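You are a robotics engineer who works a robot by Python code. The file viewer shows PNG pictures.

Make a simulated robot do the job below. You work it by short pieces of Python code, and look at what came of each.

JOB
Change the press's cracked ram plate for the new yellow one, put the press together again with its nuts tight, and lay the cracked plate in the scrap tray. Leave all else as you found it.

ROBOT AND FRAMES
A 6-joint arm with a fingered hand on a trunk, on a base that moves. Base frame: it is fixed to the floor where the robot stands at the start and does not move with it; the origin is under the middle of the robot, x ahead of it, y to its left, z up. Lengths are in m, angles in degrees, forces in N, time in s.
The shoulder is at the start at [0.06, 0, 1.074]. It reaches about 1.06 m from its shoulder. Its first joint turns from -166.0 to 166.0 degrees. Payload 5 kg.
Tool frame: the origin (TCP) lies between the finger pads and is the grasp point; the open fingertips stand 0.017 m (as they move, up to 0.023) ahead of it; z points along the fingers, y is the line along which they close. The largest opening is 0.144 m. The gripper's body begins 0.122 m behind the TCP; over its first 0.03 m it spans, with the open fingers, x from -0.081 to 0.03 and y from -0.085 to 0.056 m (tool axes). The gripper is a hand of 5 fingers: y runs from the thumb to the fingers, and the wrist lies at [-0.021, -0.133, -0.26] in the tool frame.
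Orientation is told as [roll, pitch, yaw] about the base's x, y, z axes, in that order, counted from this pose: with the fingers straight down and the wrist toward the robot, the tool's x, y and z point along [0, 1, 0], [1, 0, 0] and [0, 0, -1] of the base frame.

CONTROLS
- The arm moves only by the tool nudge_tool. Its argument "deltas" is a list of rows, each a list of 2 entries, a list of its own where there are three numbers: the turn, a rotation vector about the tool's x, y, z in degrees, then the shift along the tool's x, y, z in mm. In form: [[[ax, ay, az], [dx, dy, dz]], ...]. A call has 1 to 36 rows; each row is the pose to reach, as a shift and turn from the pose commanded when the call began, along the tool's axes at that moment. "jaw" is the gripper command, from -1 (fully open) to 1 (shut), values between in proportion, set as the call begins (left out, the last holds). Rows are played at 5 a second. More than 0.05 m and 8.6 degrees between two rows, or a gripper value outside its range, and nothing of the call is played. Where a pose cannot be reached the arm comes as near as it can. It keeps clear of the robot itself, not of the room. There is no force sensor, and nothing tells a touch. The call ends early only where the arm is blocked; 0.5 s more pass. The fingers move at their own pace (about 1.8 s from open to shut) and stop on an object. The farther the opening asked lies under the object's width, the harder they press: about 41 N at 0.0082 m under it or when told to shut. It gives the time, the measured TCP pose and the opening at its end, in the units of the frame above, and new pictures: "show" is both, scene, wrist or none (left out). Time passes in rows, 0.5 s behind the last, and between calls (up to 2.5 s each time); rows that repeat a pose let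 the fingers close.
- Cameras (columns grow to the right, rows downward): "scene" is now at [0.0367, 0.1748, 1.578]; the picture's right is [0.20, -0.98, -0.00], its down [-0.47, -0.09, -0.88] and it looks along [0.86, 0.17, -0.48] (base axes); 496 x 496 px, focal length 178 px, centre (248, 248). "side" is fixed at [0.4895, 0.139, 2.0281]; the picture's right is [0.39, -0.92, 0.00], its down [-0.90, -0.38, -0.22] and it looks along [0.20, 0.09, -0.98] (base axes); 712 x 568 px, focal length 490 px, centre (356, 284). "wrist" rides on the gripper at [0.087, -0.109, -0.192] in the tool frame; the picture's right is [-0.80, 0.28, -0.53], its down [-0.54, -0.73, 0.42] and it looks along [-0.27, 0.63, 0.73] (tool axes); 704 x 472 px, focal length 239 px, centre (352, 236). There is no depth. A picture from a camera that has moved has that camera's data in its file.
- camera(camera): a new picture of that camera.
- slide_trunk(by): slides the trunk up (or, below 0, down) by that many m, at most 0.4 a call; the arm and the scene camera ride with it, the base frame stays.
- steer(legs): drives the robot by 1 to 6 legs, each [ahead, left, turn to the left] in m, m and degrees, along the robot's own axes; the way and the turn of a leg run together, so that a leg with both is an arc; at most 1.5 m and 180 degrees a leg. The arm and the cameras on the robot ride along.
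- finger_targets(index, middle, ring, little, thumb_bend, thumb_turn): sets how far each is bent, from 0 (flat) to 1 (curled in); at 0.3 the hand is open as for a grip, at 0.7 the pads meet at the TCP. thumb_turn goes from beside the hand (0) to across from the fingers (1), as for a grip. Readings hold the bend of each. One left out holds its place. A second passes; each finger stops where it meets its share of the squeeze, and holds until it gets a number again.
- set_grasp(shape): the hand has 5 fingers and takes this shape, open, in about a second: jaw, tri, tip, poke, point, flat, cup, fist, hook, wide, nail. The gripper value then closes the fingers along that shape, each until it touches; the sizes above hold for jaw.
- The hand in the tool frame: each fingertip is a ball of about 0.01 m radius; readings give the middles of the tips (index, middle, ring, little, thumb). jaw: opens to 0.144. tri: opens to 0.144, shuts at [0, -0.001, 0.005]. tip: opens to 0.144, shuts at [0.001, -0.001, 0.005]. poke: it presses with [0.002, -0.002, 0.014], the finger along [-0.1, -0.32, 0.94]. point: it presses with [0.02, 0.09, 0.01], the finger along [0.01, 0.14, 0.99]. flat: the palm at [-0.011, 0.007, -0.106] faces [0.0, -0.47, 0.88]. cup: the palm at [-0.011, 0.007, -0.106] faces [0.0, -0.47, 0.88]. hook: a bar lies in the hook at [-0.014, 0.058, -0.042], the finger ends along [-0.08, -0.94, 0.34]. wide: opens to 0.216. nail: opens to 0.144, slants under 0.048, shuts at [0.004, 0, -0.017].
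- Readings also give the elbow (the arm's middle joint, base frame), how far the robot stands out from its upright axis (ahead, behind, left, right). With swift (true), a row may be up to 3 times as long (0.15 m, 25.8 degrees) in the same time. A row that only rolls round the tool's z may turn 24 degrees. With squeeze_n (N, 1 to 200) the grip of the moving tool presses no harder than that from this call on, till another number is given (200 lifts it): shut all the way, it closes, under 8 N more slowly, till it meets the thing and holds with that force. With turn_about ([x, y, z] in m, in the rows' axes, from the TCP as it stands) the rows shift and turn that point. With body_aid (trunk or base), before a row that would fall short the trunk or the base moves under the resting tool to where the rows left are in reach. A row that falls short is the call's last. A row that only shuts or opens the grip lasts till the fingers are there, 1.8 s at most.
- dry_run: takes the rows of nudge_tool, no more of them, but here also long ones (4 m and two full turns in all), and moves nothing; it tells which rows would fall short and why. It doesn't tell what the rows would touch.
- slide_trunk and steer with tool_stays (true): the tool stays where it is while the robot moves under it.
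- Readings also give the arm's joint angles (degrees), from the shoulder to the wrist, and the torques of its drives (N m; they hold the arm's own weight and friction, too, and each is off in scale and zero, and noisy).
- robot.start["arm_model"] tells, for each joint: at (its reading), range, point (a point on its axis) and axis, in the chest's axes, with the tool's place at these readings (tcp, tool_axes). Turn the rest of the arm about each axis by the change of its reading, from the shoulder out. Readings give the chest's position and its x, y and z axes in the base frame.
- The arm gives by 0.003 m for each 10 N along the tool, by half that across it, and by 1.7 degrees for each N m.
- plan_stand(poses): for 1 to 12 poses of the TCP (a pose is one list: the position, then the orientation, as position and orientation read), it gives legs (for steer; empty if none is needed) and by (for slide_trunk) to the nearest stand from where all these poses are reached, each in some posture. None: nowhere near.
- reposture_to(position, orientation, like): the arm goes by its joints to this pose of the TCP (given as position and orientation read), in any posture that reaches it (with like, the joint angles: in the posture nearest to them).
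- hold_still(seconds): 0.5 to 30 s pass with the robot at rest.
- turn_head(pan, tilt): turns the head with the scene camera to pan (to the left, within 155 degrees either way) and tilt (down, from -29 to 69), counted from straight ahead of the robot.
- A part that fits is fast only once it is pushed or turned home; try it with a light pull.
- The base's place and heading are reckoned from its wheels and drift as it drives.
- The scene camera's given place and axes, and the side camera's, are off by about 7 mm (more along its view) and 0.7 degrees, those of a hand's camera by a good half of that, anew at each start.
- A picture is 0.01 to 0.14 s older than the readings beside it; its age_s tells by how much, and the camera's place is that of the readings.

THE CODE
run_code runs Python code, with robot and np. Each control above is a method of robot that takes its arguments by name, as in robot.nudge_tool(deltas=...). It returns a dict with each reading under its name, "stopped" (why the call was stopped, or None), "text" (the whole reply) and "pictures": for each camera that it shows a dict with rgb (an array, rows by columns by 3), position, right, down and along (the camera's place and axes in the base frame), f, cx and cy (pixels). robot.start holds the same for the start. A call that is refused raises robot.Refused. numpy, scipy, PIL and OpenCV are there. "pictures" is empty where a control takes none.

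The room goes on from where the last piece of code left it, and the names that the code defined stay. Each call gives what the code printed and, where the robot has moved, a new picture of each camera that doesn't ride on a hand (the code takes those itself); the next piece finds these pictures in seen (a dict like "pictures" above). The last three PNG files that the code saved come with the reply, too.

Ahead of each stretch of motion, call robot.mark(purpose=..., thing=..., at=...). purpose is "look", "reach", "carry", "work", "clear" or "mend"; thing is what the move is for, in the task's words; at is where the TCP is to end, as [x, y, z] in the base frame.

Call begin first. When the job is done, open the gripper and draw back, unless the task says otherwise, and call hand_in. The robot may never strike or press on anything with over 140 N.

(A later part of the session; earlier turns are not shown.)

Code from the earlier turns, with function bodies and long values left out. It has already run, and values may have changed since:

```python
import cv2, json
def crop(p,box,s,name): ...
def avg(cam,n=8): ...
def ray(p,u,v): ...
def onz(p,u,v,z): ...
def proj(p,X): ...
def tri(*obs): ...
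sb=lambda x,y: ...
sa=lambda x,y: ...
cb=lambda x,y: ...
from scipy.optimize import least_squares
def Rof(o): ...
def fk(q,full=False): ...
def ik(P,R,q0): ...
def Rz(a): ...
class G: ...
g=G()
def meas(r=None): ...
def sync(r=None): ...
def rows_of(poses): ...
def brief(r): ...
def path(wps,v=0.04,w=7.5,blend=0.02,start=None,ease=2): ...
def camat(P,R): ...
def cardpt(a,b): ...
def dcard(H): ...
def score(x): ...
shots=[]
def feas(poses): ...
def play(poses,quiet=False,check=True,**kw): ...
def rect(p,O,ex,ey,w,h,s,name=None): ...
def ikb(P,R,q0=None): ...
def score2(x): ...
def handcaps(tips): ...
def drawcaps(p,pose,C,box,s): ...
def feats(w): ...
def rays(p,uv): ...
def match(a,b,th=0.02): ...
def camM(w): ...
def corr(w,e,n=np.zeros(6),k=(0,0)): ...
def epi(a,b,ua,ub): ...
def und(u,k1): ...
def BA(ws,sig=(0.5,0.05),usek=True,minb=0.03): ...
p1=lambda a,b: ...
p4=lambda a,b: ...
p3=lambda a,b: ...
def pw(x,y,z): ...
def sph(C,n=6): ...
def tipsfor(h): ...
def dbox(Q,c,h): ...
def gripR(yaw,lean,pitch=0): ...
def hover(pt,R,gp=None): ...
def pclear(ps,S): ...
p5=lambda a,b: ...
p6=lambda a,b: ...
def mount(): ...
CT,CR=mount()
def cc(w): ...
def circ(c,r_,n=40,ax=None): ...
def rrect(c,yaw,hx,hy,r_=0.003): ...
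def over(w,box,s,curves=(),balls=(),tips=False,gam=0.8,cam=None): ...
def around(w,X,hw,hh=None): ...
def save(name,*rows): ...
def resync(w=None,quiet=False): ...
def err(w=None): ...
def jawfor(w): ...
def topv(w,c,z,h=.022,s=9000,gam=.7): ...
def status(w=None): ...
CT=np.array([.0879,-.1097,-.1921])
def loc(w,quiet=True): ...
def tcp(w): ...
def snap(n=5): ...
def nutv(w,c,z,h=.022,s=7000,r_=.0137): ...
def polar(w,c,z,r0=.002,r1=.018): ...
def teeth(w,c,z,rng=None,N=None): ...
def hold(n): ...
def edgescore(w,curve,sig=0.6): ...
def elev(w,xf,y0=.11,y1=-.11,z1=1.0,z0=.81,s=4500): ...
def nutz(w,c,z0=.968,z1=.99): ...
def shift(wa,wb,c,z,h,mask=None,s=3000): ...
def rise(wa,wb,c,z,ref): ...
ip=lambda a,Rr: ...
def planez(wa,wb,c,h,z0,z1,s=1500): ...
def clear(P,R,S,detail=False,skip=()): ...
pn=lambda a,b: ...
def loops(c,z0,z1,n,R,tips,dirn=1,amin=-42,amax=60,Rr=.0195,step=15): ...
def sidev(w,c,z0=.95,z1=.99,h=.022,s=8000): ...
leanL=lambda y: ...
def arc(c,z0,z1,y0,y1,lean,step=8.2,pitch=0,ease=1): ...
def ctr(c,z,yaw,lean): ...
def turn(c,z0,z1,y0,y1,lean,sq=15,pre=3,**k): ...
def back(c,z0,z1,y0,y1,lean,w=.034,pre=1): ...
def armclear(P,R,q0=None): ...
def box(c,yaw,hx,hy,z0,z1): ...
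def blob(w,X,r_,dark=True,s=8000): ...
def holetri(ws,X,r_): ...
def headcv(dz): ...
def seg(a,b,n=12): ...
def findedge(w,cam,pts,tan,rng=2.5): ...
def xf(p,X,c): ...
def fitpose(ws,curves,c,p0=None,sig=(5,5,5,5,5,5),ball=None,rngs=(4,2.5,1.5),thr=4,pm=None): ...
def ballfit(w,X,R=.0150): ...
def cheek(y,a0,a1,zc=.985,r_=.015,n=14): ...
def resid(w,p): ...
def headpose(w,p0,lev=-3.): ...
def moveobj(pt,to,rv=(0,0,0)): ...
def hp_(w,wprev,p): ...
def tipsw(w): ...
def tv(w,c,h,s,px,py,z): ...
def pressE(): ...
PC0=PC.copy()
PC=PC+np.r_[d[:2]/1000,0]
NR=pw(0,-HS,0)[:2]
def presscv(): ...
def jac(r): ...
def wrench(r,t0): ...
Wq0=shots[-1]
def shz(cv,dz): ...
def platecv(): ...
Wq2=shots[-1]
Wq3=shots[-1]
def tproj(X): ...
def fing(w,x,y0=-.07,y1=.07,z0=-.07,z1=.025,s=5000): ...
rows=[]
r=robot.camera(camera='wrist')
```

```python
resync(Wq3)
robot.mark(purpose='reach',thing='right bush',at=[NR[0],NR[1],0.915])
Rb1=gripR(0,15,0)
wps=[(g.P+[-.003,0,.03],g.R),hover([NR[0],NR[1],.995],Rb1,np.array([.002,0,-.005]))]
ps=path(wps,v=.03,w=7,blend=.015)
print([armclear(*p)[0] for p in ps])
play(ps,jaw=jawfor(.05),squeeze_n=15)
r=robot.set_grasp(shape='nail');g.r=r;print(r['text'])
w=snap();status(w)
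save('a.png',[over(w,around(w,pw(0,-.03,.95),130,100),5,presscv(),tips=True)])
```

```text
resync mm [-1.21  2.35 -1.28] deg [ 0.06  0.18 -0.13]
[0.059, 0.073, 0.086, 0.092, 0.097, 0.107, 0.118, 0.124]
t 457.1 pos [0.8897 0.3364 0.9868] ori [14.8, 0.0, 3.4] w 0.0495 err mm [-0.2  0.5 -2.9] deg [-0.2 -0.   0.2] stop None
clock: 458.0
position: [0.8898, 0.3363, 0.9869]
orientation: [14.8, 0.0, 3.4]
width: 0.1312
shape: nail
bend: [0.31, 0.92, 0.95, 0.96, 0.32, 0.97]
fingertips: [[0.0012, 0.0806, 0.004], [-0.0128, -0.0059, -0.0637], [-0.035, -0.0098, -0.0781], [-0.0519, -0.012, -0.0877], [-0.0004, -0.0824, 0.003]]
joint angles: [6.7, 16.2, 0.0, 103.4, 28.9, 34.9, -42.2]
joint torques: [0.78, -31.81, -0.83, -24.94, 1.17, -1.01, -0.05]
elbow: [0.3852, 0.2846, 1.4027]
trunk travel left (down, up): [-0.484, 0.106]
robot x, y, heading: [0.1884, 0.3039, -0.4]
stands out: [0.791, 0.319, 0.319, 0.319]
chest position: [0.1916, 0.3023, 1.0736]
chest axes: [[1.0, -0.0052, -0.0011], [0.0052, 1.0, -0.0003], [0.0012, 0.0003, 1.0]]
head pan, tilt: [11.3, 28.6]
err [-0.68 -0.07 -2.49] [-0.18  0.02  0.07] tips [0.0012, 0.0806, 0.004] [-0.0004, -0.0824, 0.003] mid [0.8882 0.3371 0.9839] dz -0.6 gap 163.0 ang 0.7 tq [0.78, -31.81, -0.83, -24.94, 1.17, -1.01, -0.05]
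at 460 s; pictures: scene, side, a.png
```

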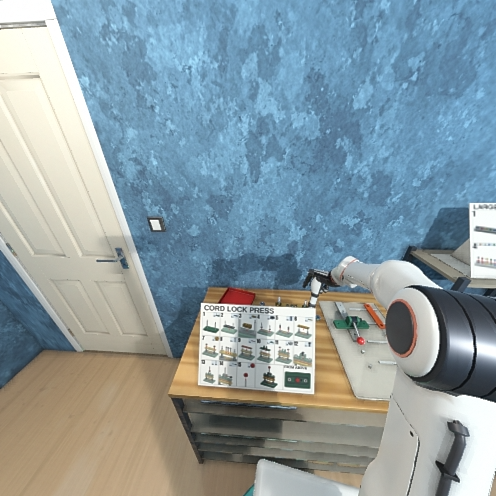

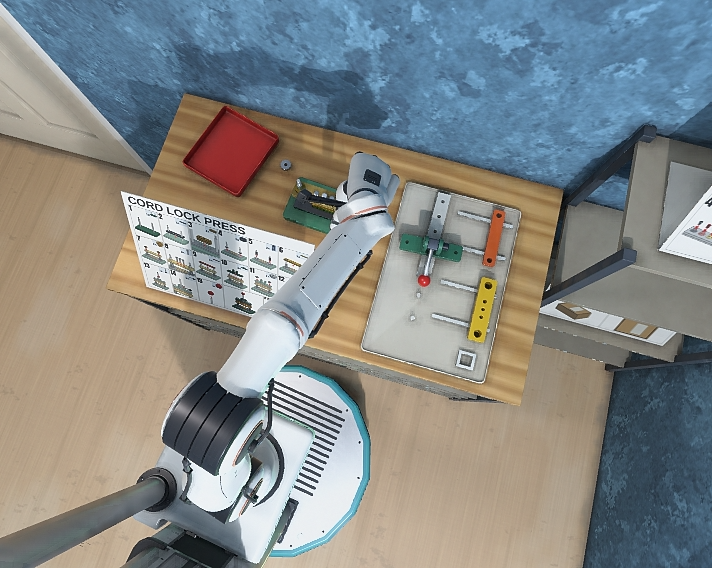

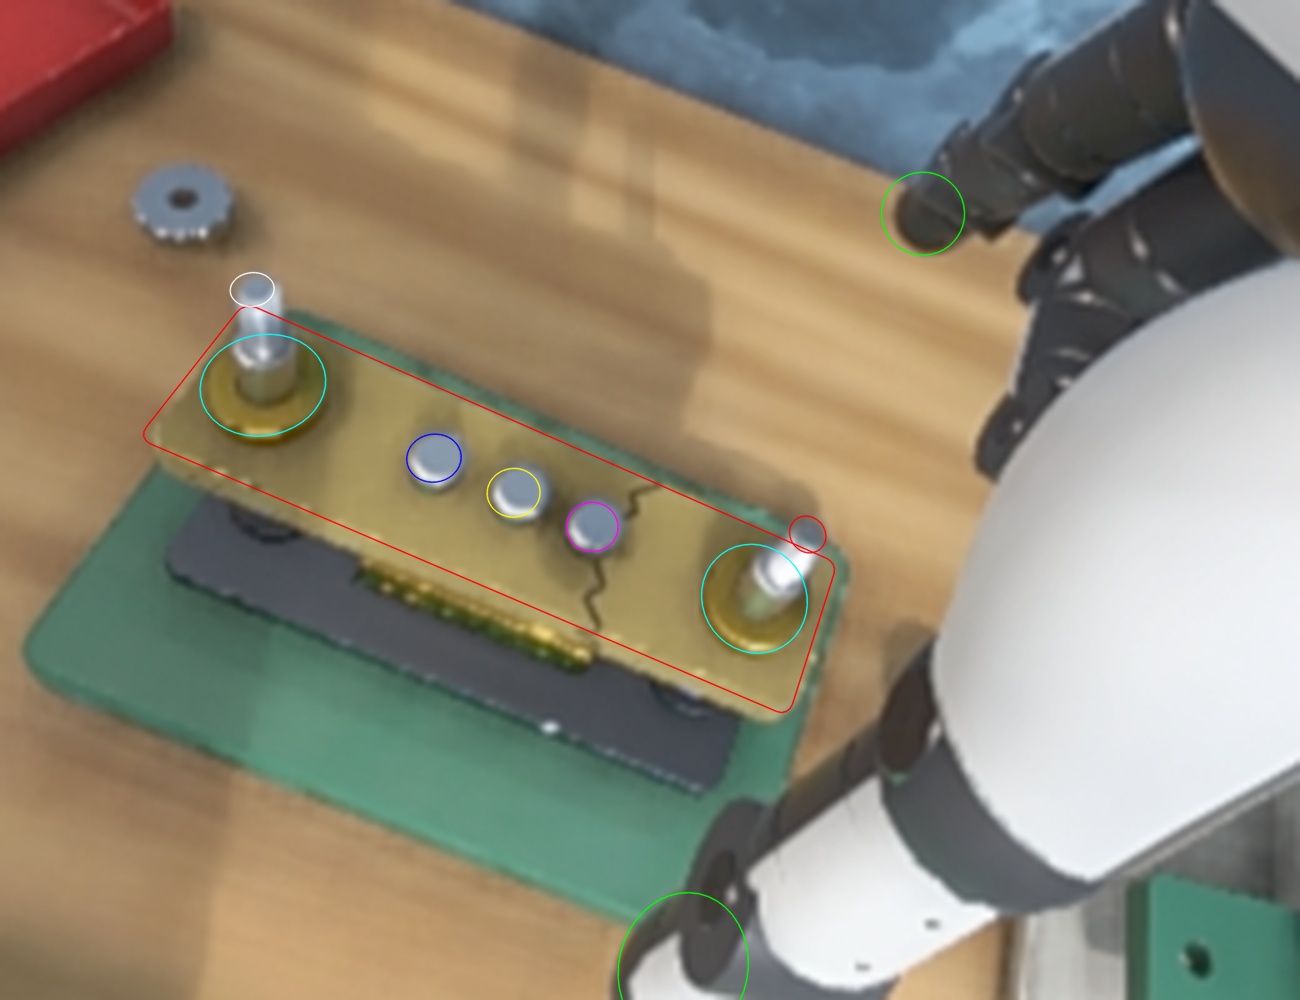

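```python
tg=hover([NR[0],NR[1],.955],Rb1,np.array([.002,0,-.005]))
ps=path([tg],v=.008,ease=2)
play(ps,jaw=jawfor(.036),squeeze_n=15)
w=snap();status(w);print(w['r']['fingertips'],w['r']['bend'],w['r']['width'])
save('a.png',[over(w,around(w,[*NR,.94],90,75),7,presscv(),tips=True)])
```

```text
t 464.1 pos [0.8902 0.3347 0.9465] ori [14.8, 0.0, 3.4] w 0.039 err mm [ 0.3 -1.2 -3.2] deg [-0.2 -0.   0.2] stop None
err [-0.43 -0.4  -3.52] [-0.16  0.    0.05] tips [0.003, 0.0275, -0.0165] [0.0015, -0.0329, -0.0174] mid [0.8869 0.3332 0.9631] dz -0.5 gap 60.4 ang 1.6 tq [0.55, -33.46, -1.04, -22.51, 0.96, -0.81, -0.05]
[[0.003, 0.0275, -0.0165], [-0.0127, -0.0048, -0.0662], [-0.035, -0.0098, -0.0781], [-0.0519, -0.012, -0.0877], [0.0015, -0.0329, -0.0174]] [0.7, 0.93, 0.95, 0.96, 0.48, 1.0] 0.039
at 464 s; pictures: scene, side, a.png
```

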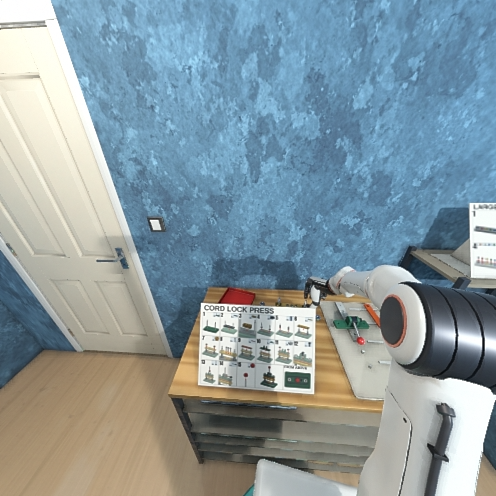

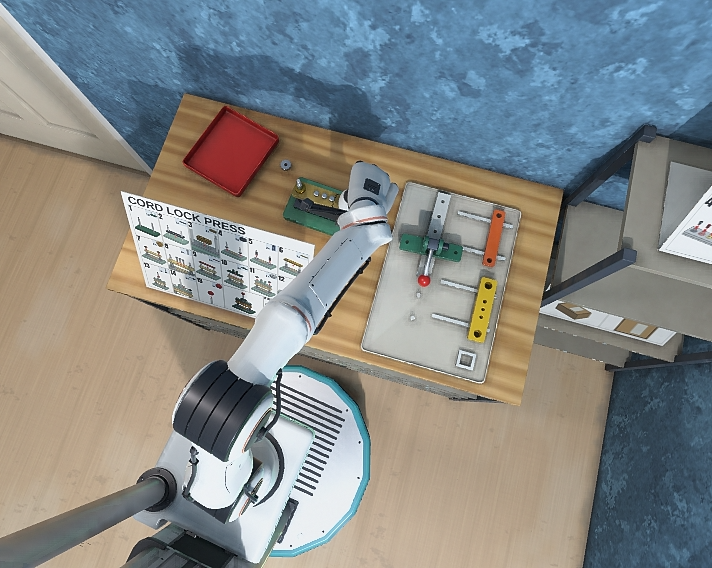

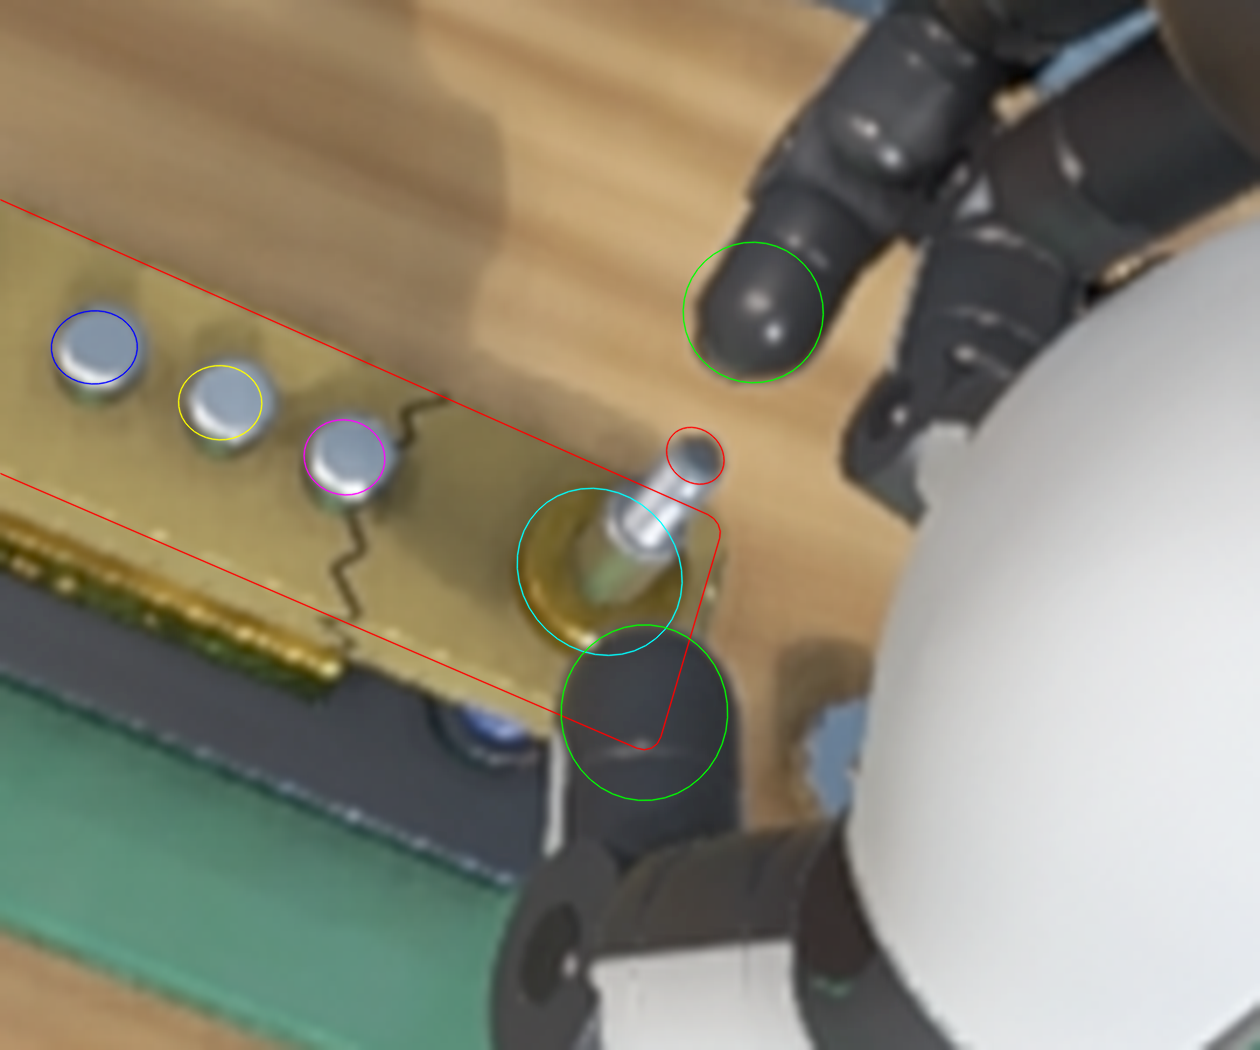

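```python
GPN=np.array([.0025,-.002,-.017])
Rb1=gripR(-.5,9,0)
tg=hover([NR[0],NR[1],.9335],Rb1,GPN)
tg=(tg[0]+[0,.0004,.002],tg[1])
print(armclear(*tg))
ps=path([tg],v=.008,ease=2)
play(ps,jaw=jawfor(.030),squeeze_n=15)
w=snap();status(w);print(w['r']['fingertips'],w['r']['bend'],w['r']['width'],NR)
save('a.png',[over(w,around(w,[*NR,.93],80,65),8,presscv(),tips=True)])
```

```text
(0.058, array([  3.4009,  20.7171,   0.    , 106.7401,  29.7128,  22.3642, -39.16  ]), np.float64(0.0))
t 465.6 pos [0.8907 0.3358 0.9163] ori [9.1, 0.0, 3.0] w 0.0297 err mm [-1.1 -1.4 -2. ] deg [0.1 0.  0.3] stop None
err [-1.04 -0.01 -3.05] [0.21 0.2  0.15] tips [0.0025, 0.0244, -0.0161] [0.003, -0.0262, -0.0183] mid [0.8899 0.3371 0.9327] dz -2.4 gap 50.7 ang -0.5 tq [0.63, -33.71, -0.31, -22.74, 0.73, -1.29, -0.03]
[[0.0025, 0.0244, -0.0161], [-0.0117, -0.0058, -0.0666], [-0.035, -0.0098, -0.0781], [-0.0522, -0.012, -0.0885], [0.003, -0.0262, -0.0183]] [0.71, 0.93, 0.95, 0.96, 0.48, 1.0] 0.0297 [0.8898 0.3365]
at 466 s; pictures: scene, side, a.png
```

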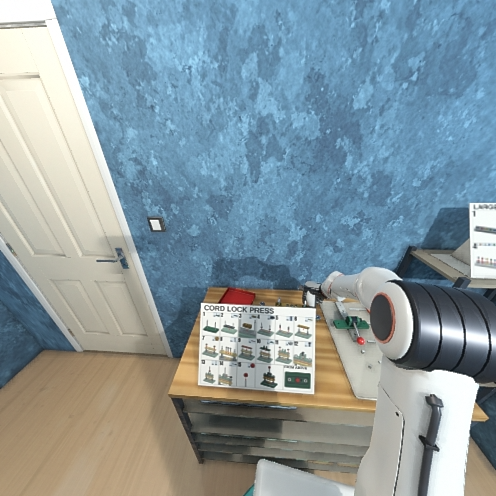

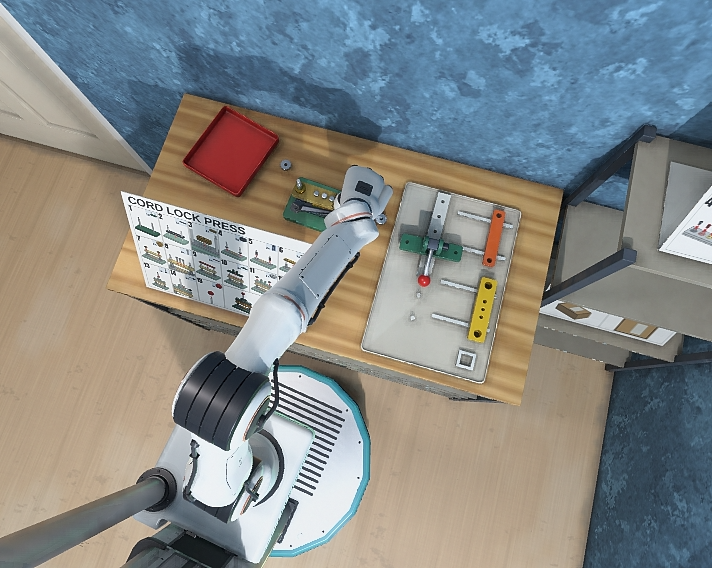

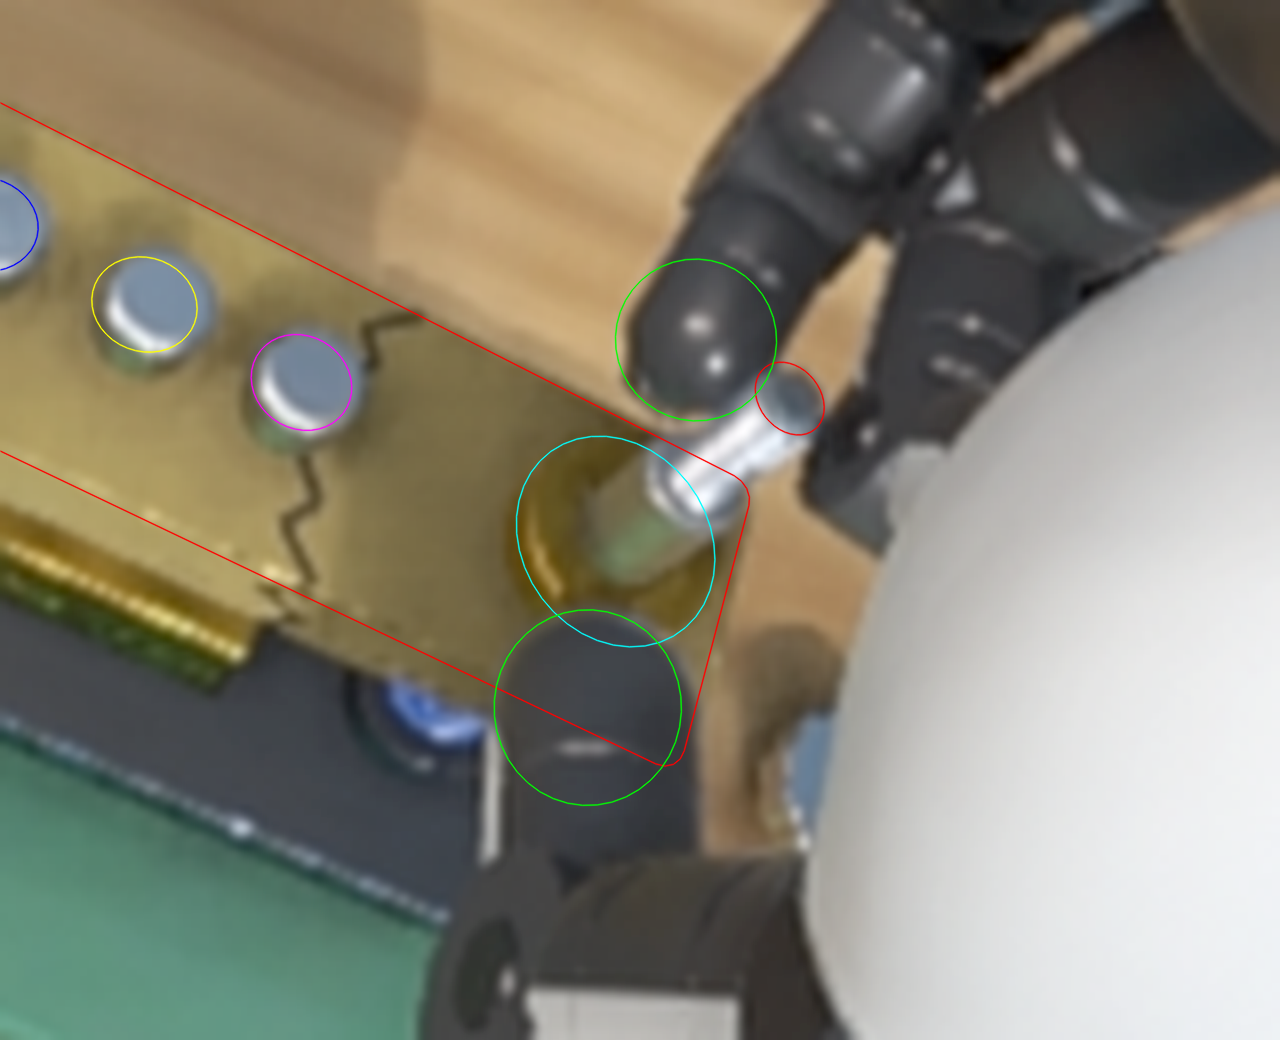

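```python
play(path([(g.P+[0,-.0005,-.0108],g.R)],v=.005,ease=1))
w=snap();status(w);print(w['r']['fingertips'],w['r']['bend'],w['r']['width'],NR)
save('a.png',[over(w,around(w,[*NR,.93],80,65),8,presscv(),tips=True)])
```

```text
t 466.7 pos [0.8918 0.3351 0.907 ] ori [9.1, 0.0, 2.8] w 0.0303 err mm [-0.  -1.6 -0.5] deg [0.1 0.  0.1] stop None
err [ 0.02 -0.99 -0.78] [ 0.22 -0.07  0.1 ] tips [0.0024, 0.0246, -0.0163] [0.0034, -0.0272, -0.0177] mid [0.8905 0.3358 0.924 ] dz -1.5 gap 51.8 ang -1.2 tq [0.76, -29.96, -0.16, -19.55, 0.46, -1.06, -0.16]
[[0.0024, 0.0246, -0.0163], [-0.0117, -0.0058, -0.0666], [-0.035, -0.0098, -0.0781], [-0.0514, -0.0127, -0.0868], [0.0034, -0.0272, -0.0177]] [0.72, 0.93, 0.95, 0.96, 0.48, 1.0] 0.0303 [0.8898 0.3365]
at 467 s; pictures: scene, side, a.png
```

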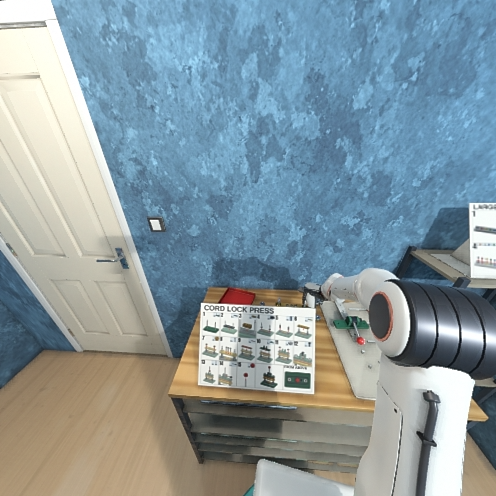

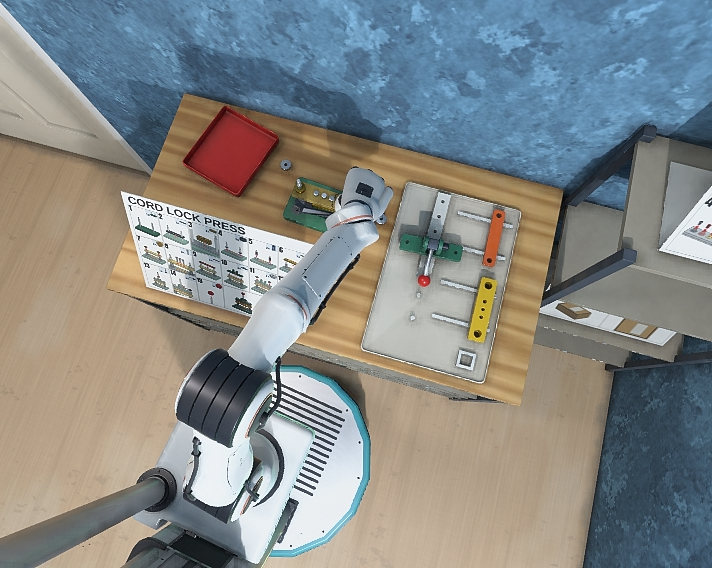

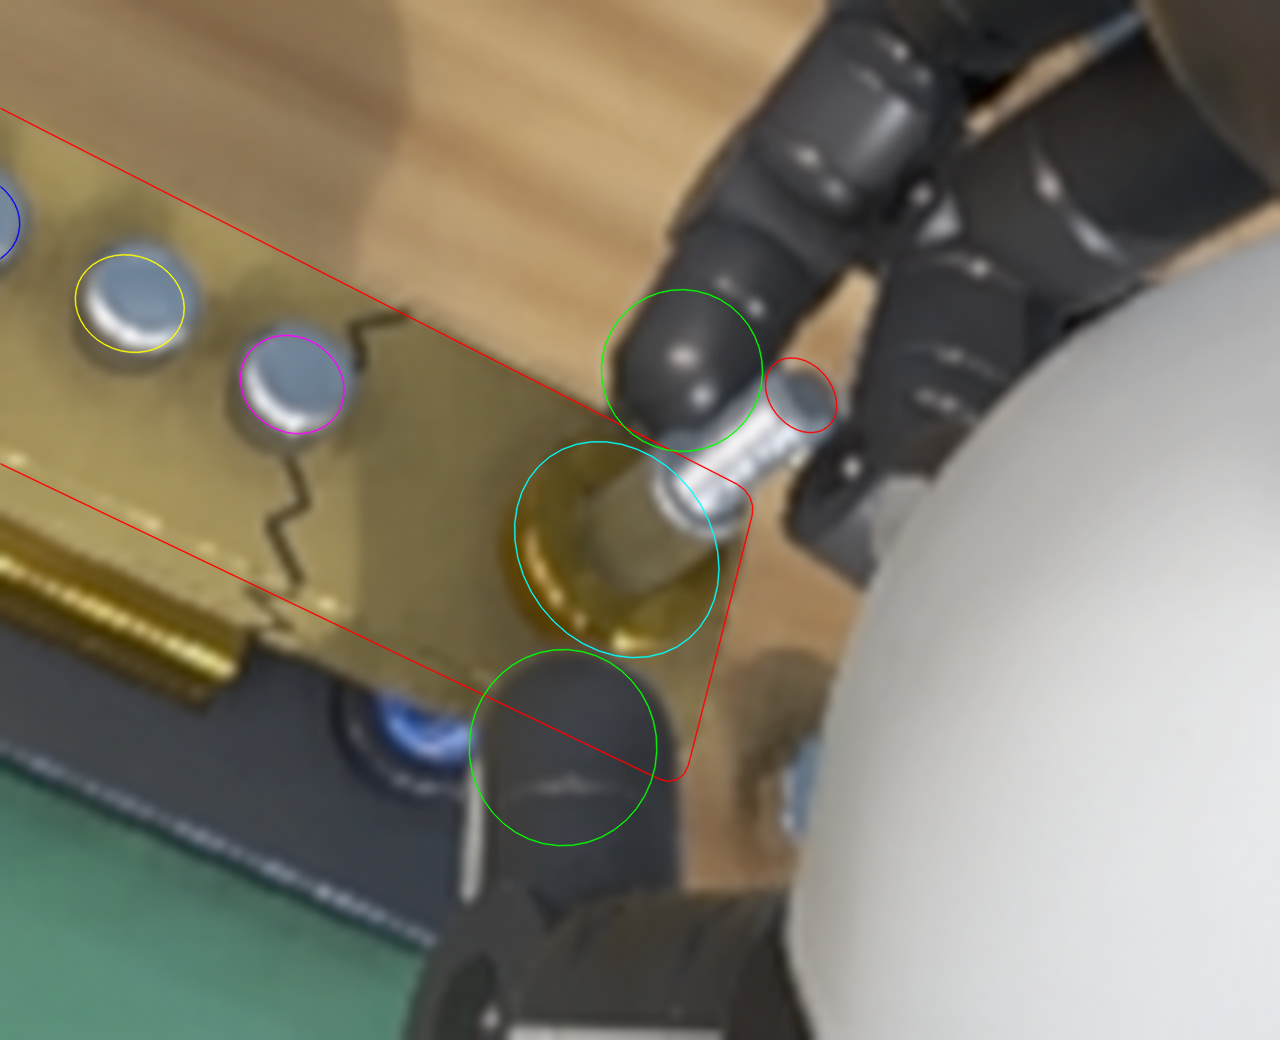

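```python
play([(g.P+[0,.0003,0.0003],g.R)]*5,jaw=jawfor(.012),squeeze_n=8)
w=snap();status(w);print(w['r']['fingertips'],w['r']['bend'],w['r']['width'],NR)
im1=over(w,around(w,[*NR,.93],60,55),6,presscv(),tips=False)
ok=0.015<w['r']['width']<.03
if ok:
    robot.mark(purpose='carry',thing='right bush',at=[0.80,0.16,0.83])
    play(path([(g.P+[0,0,.012],g.R)],v=.005,ease=1))
    w=snap();status(w);print(w['r']['fingertips'],w['r']['bend'],w['r']['width'],NR)
save('a.png',[im1,over(w,around(w,[*NR,.93],60,55),6,presscv(),tips=False)])
```

```text
t 468.2 pos [0.8919 0.3345 0.9087] ori [9.0, 0.1, 2.8] w 0.02 err mm [ 0.1 -2.5  0.9] deg [-0.   0.1  0.1] stop None
err [ 0.69 -1.92  1.39] [ 0.25 -0.17  0.04] tips [0.0037, 0.018, -0.0172] [0.0023, -0.0221, -0.0186] mid [0.8904 0.3351 0.9274] dz -1.0 gap 40.1 ang 1.8 tq [-0.41, -30.04, -0.69, -17.61, 0.53, -0.46, -0.17]
[[0.0037, 0.018, -0.0172], [-0.0114, -0.0051, -0.0764], [-0.0346, -0.0101, -0.0881], [-0.0521, -0.0093, -0.0964], [0.0023, -0.0221, -0.0186]] [0.73, 0.98, 0.99, 1.0, 0.48, 1.0] 0.02 [0.8898 0.3365]
t 471.4 pos [0.8923 0.3346 0.9168] ori [9.0, 0.1, 2.8] w 0.0176 err mm [ 0.5 -2.4 -3. ] deg [-0.   0.1  0.1] stop None
err [-0.26 -1.12 -3.51] [0.21 0.07 0.13] tips [0.0038, 0.019, -0.0162] [0.0021, -0.0195, -0.0182] mid [0.8913 0.336  0.9338] dz -1.7 gap 38.6 ang 2.6 tq [-1.07, -34.55, -0.75, -23.48, 0.92, -0.54, 0.13]
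[[0.0038, 0.019, -0.0162], [-0.0113, -0.0029, -0.0841], [-0.0359, -0.0053, -0.0927], [-0.0532, -0.0083, -0.1002], [0.0021, -0.0195, -0.0182]] [0.73, 1.0, 1.0, 1.0, 0.5, 1.0] 0.0176 [0.8898 0.3365]
at 471 s; pictures: scene, side, a.png
```

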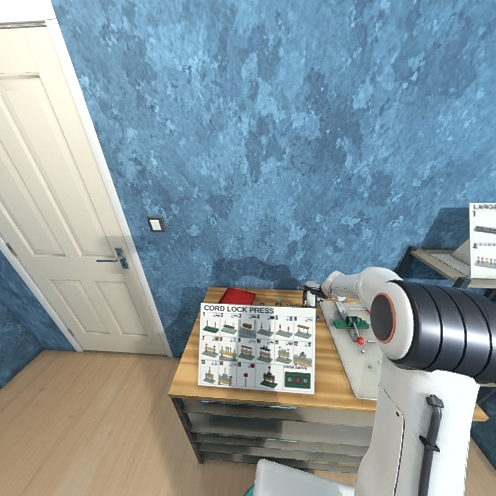

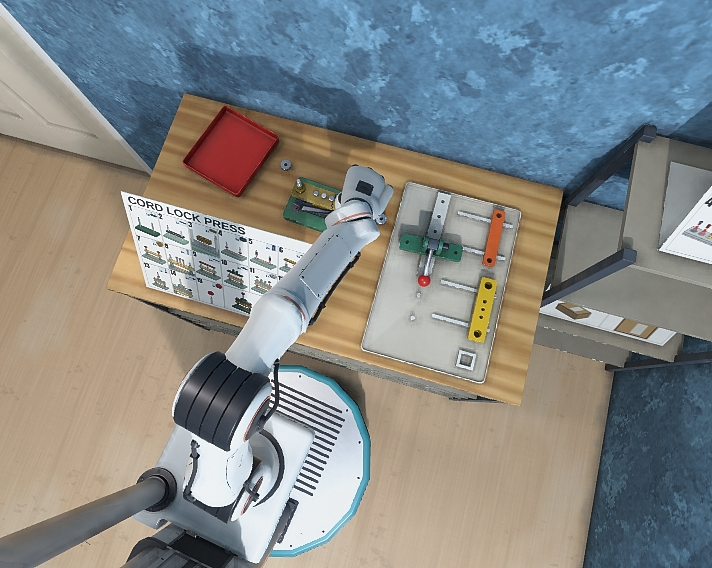

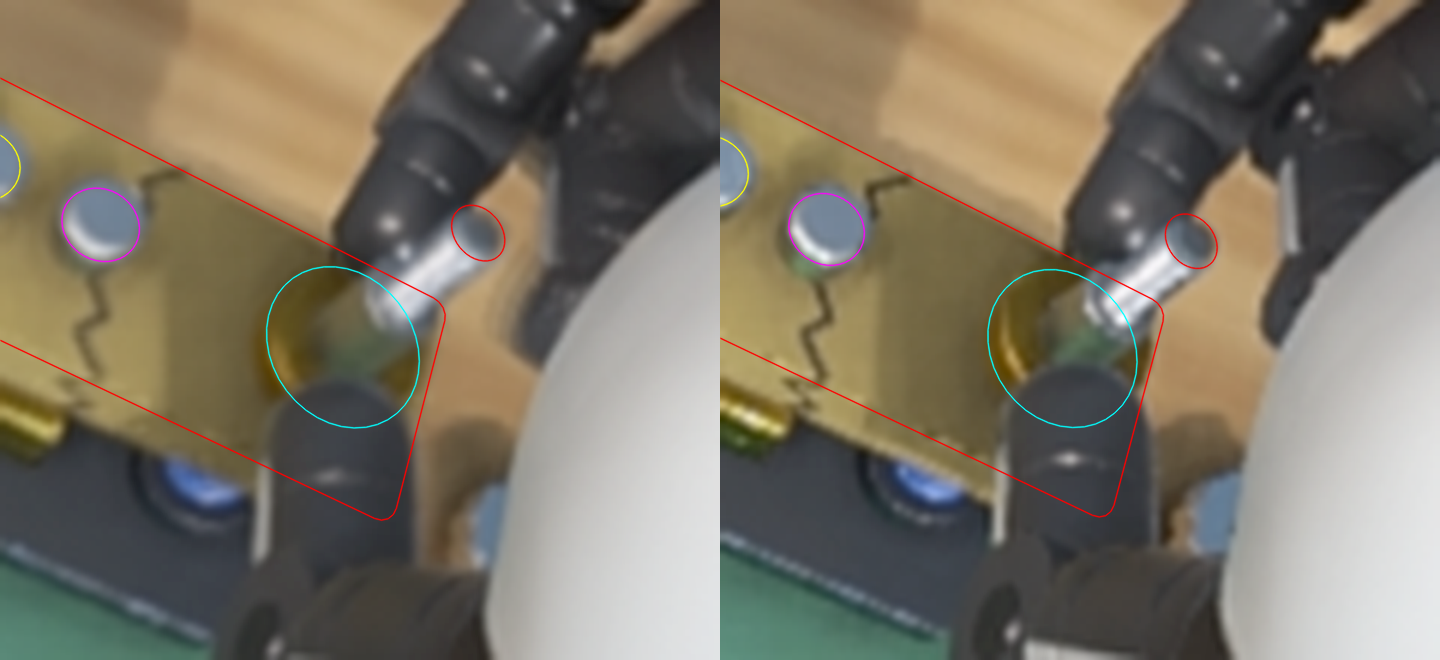

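```python
play(path([(g.P+[-.0008,0,.028],g.R)],v=.008,ease=1))
w=snap();status(w);print(w['r']['fingertips'],w['r']['bend'],w['r']['width'],NR)
save('a.png',[over(w,around(w,[*NR,.94],70,55),8,presscv()[:7],tips=False)])
```

```text
t 472.7 pos [0.8901 0.3359 0.9456] ori [9.2, 0.2, 3.0] w 0.0175 err mm [-0.9 -1.1 -2.2] deg [0.2 0.2 0.3] stop None
err [-0.66 -0.32 -2.97] [0.22 0.08 0.15] tips [0.0038, 0.019, -0.0162] [0.0034, -0.0203, -0.018] mid [0.8897 0.3375 0.9623] dz -1.8 gap 39.3 ang 0.6 tq [0.45, -32.92, 0.28, -23.31, 0.68, -0.81, -0.08]
[[0.0038, 0.019, -0.0162], [-0.0113, -0.0029, -0.0841], [-0.0359, -0.0053, -0.0927], [-0.0523, -0.0083, -0.0993], [0.0034, -0.0203, -0.018]] [0.73, 1.0, 1.0, 1.0, 0.5, 1.0] 0.0175 [0.8898 0.3365]
at 473 s; pictures: scene, side, a.png
```

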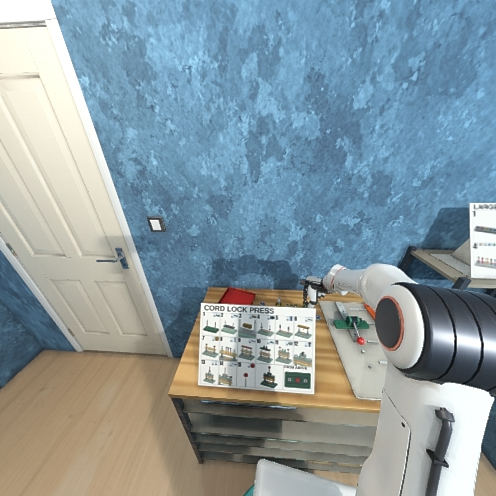

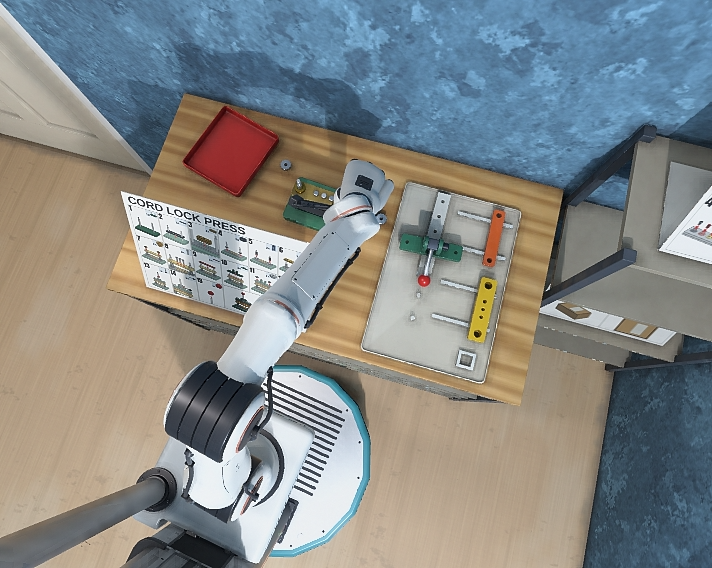

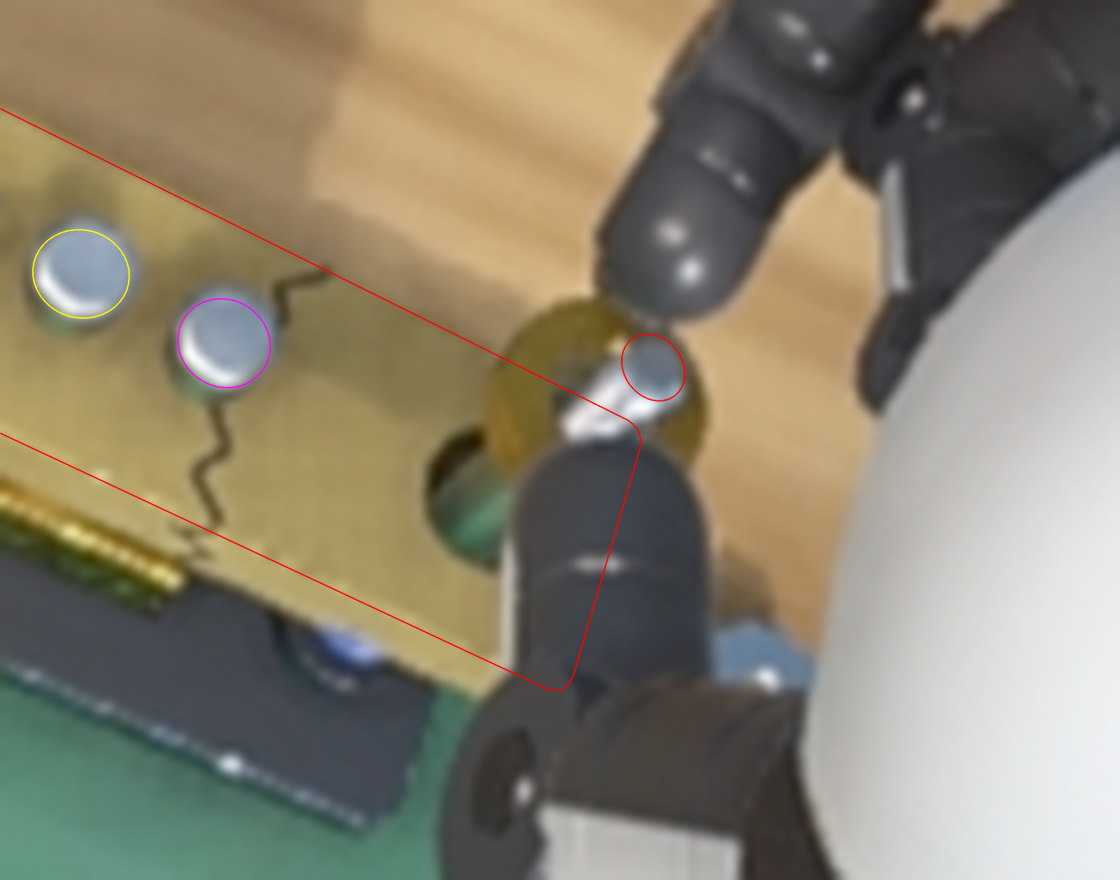

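```python
Wb0=shots[-1]
play(path([(g.P+[0,-.0005,.034],g.R)],v=.010,ease=1))
w=snap();status(w);print(w['r']['fingertips'],w['r']['bend'],w['r']['width'],NR)
t=tipsw(w).mean(0)
save('a.png',[over(w,around(w,t+[0,0,-.01],50,45),14,[],tips=False)])
S=avg('scene');b=around(S,t,25);crop(S,b,20,'s.png')
```

```text
t 474.0 pos [0.8901 0.3338 0.9812] ori [9.1, 0.0, 2.8] w 0.0165 err mm [-0.9 -2.7 -0.6] deg [0.1 0.  0.1] stop None
err [-0.49 -1.3  -2.38] [0.22 0.05 0.1 ] tips [0.0038, 0.0175, -0.0168] [0.0023, -0.0207, -0.0166] mid [0.8889 0.3355 0.9964] dz 0.4 gap 38.2 ang 1.8 tq [0.35, -31.41, 0.02, -24.63, 0.73, -1.51, -0.1]
[[0.0038, 0.0175, -0.0168], [-0.0118, -0.0047, -0.0792], [-0.0355, -0.008, -0.088], [-0.0512, -0.01, -0.0957], [0.0023, -0.0207, -0.0166]] [0.73, 0.98, 1.0, 1.0, 0.5, 1.0] 0.0165 [0.8898 0.3365]
at 474 s; pictures: scene, side, a.png, s.png
```

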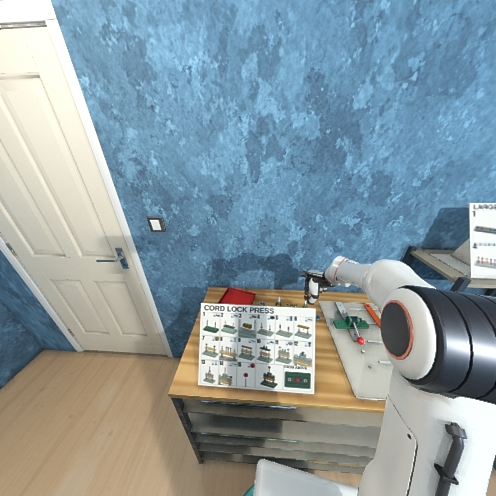

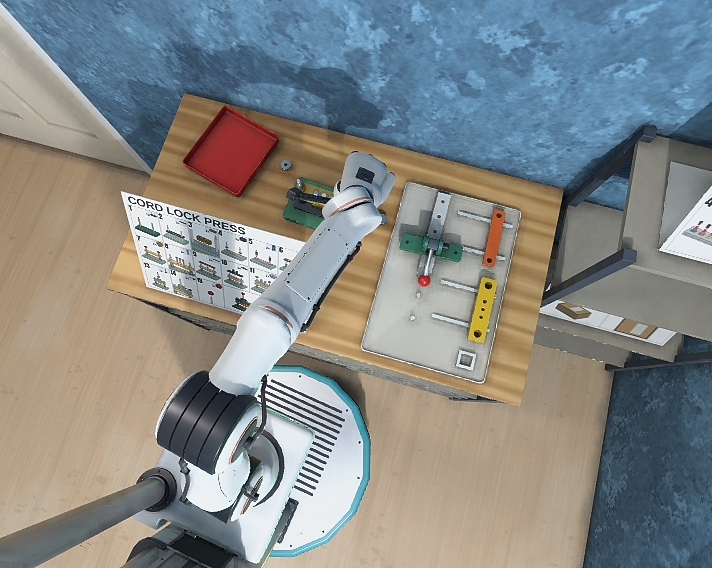

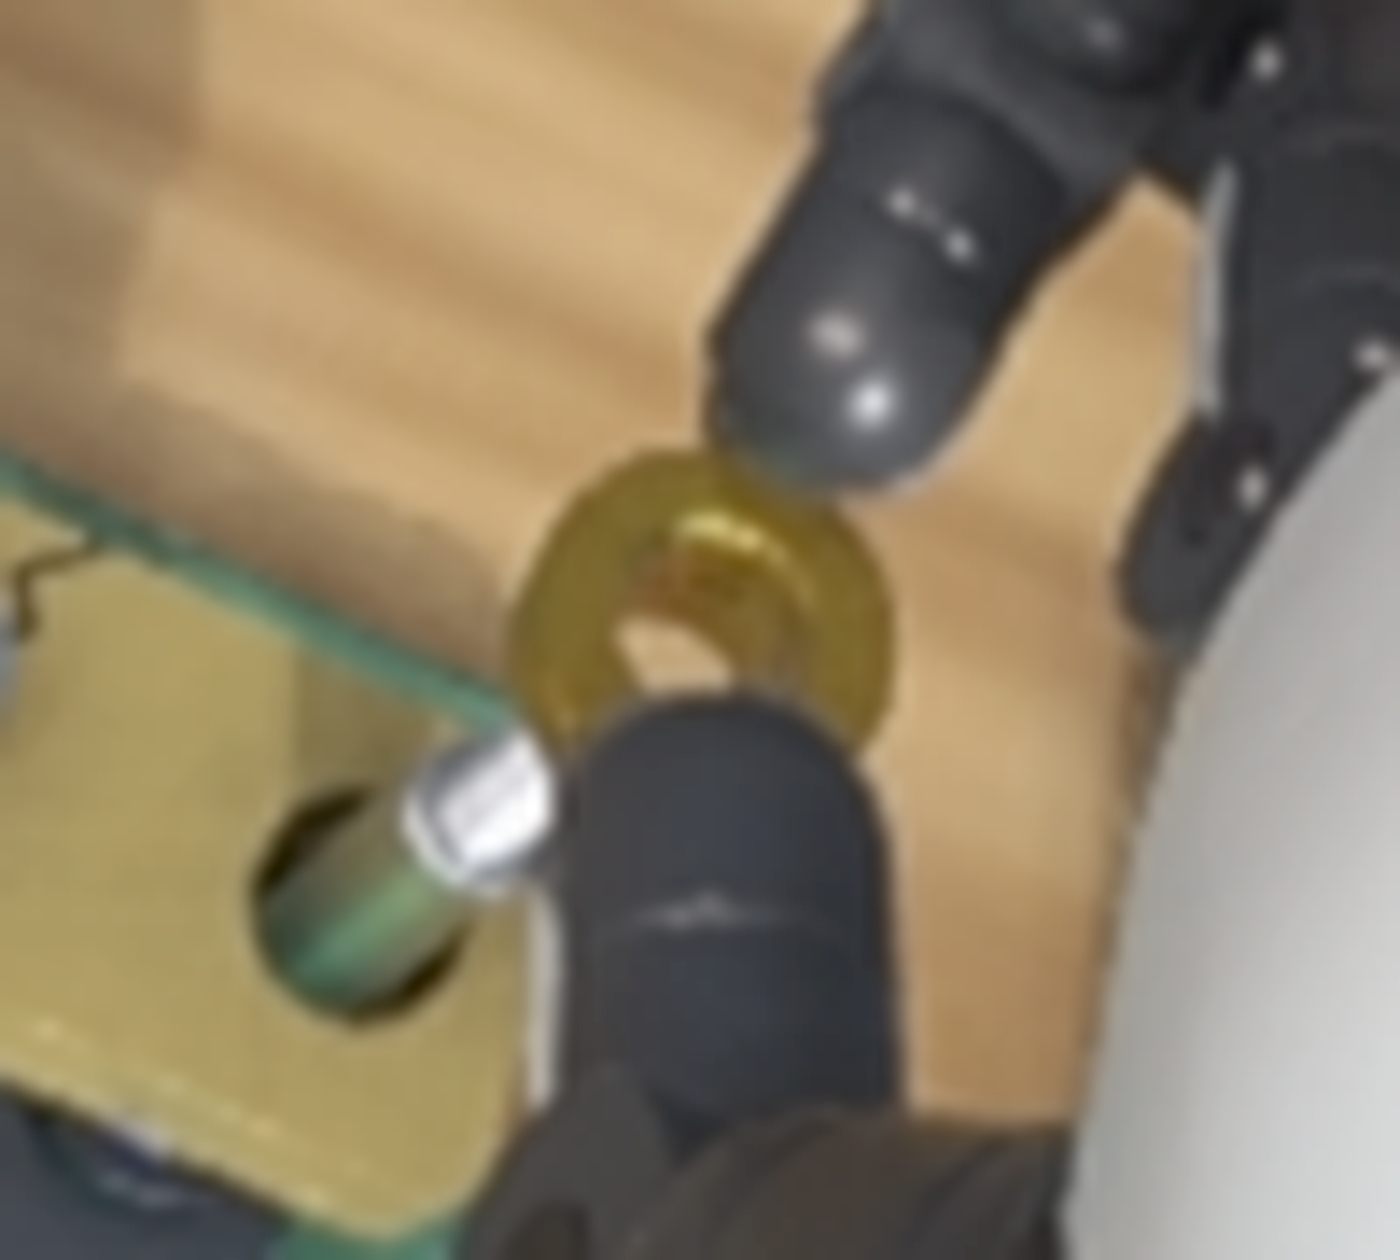

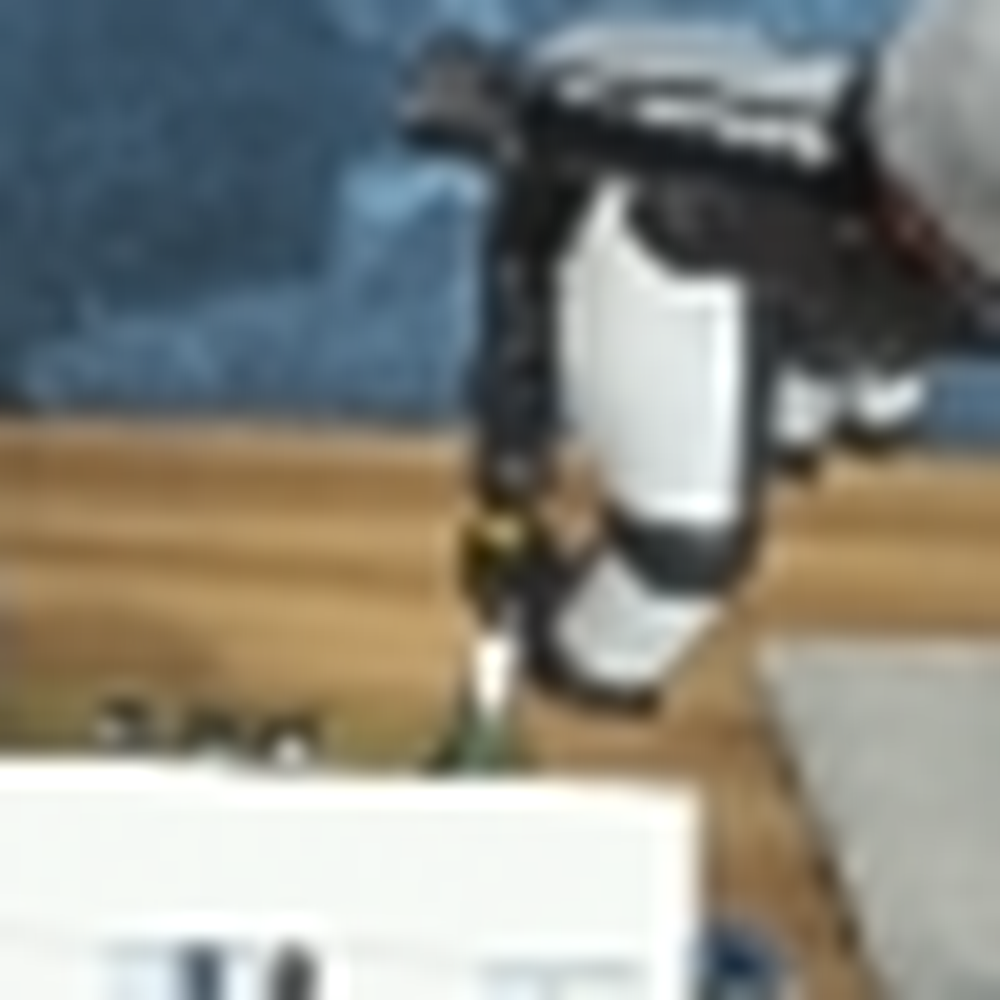

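```python
Wb1=shots[-1]
C=avg('side')
def mapv(cam,x0=.58,x1=1.12,y0=-.16,y1=.62,z=.826,s=1800):
    im=rect(cam,np.array([x1,y1,z]),np.array([0,-1.,0]),np.array([-1.,0,0]),y1-y0,x1-x0,s).copy()
    for x in np.arange(np.ceil(x0*20),x1*20)/20:
        v=int((x1-x)*s);im[v:v+1,::5]=(255,0,0);cv2.putText(im,'%.2f'%x,(0,v-2),0,.45,(0,0,0))
    for y in np.arange(np.ceil(y0*20),y1*20)/20:
        u=int((y1-y)*s);im[::5,u:u+1]=(255,0,0);cv2.putText(im,'%.2f'%y,(u+2,12),0,.45,(0,0,0))
    return im
save('a.png',mapv(C))
print(proj(C,np.array([.8898,.3365,.966])),proj(C,np.array([.920,.258,.838])),proj(C,np.array([.9399,.117,.8415])))
w=Wb1;t=tipsw(w).mean(0);b=around(w,t+[0,0,-.01],50,45)
px=lambda pts:(np.array(pts,float)+.5)/14-.5+b[:2]
outer=px([(515,620),(545,540),(600,475),(680,450),(850,515),(885,580),(895,660),(875,730)])
bore=px([(620,615),(650,560),(720,535),(785,570),(808,640),(795,690)])
low=px([(620,625),(670,620),(710,645),(730,680)])
def axes(n):
    n=n/np.linalg.norm(n);e1=np.cross([0,1.,0],n);e1/=np.linalg.norm(e1);return e1,np.cross(n,e1),n
def circres(cm,uv,c,n,r_):
    d=np.array([ray(cm,*u_) if ray.__code__.co_argcount>2 else ray(cm,u_) for u_ in uv]);s=((c-cm['position'])@n)/(d@n)
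    return np.linalg.norm(cm['position']+d*s[:,None]-c,axis=1)-r_
def f(p):
    c=p[:3];n=axes(np.r_[p[3:5],1])[2];cm=cc(w)
    return np.r_[circres(cm,outer,c,n,p[6])/.0003,circres(cm,bore,c,n,.0065)/.0004,circres(cm,low,c-n*p[5],n,.0063)/.0004,(p[5]-.022)/.003,(p[6]-.0125)/.0005,(c[0]-t[0])/.0015]
s=least_squares(f,np.r_[t-[0,0,.005],0,0,.02,.0125],x_scale=[.001]*3+[.1,.1,.001,.001]);print(s.x,np.degrees(s.x[3:5]),s.cost,s.x[:3]-t)
```

```text
[345.2642 197.4592] [379.0364 218.1185] [433.2667 231.3581]
Traceback (most recent call last):
  File "code119", line 26, in <module>
    s=least_squares(f,np.r_[t-[0,0,.005],0,0,.02,.0125],x_scale=[.001]*3+[.1,.1,.001,.001]);print(s.x,np.degrees(s.x[3:5]),s.cost,s.x[:3]-t)
  File "code119", line 25, in f
    return np.r_[circres(cm,outer,c,n,p[6])/.0003,circres(cm,bore,c,n,.0065)/.0004,circres(cm,low,c-n*p[5],n,.0063)/.0004,(p[5]-.022)/.003,(p[6]-.0125)/.0005,(c[0]-t[0])/.0015]
                 ~~~~~~~^^^^^^^^^^^^^^^^^^^
  File "code119", line 22, in circres
    return np.linalg.norm(cm['position']+d*s[:,None]-c,axis=1)-r_
                                         ~^~~~~~~~~~
ValueError: operands could not be broadcast together with shapes (8,2,3) (8,1,2)
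at 474 s; pictures: a.png
```

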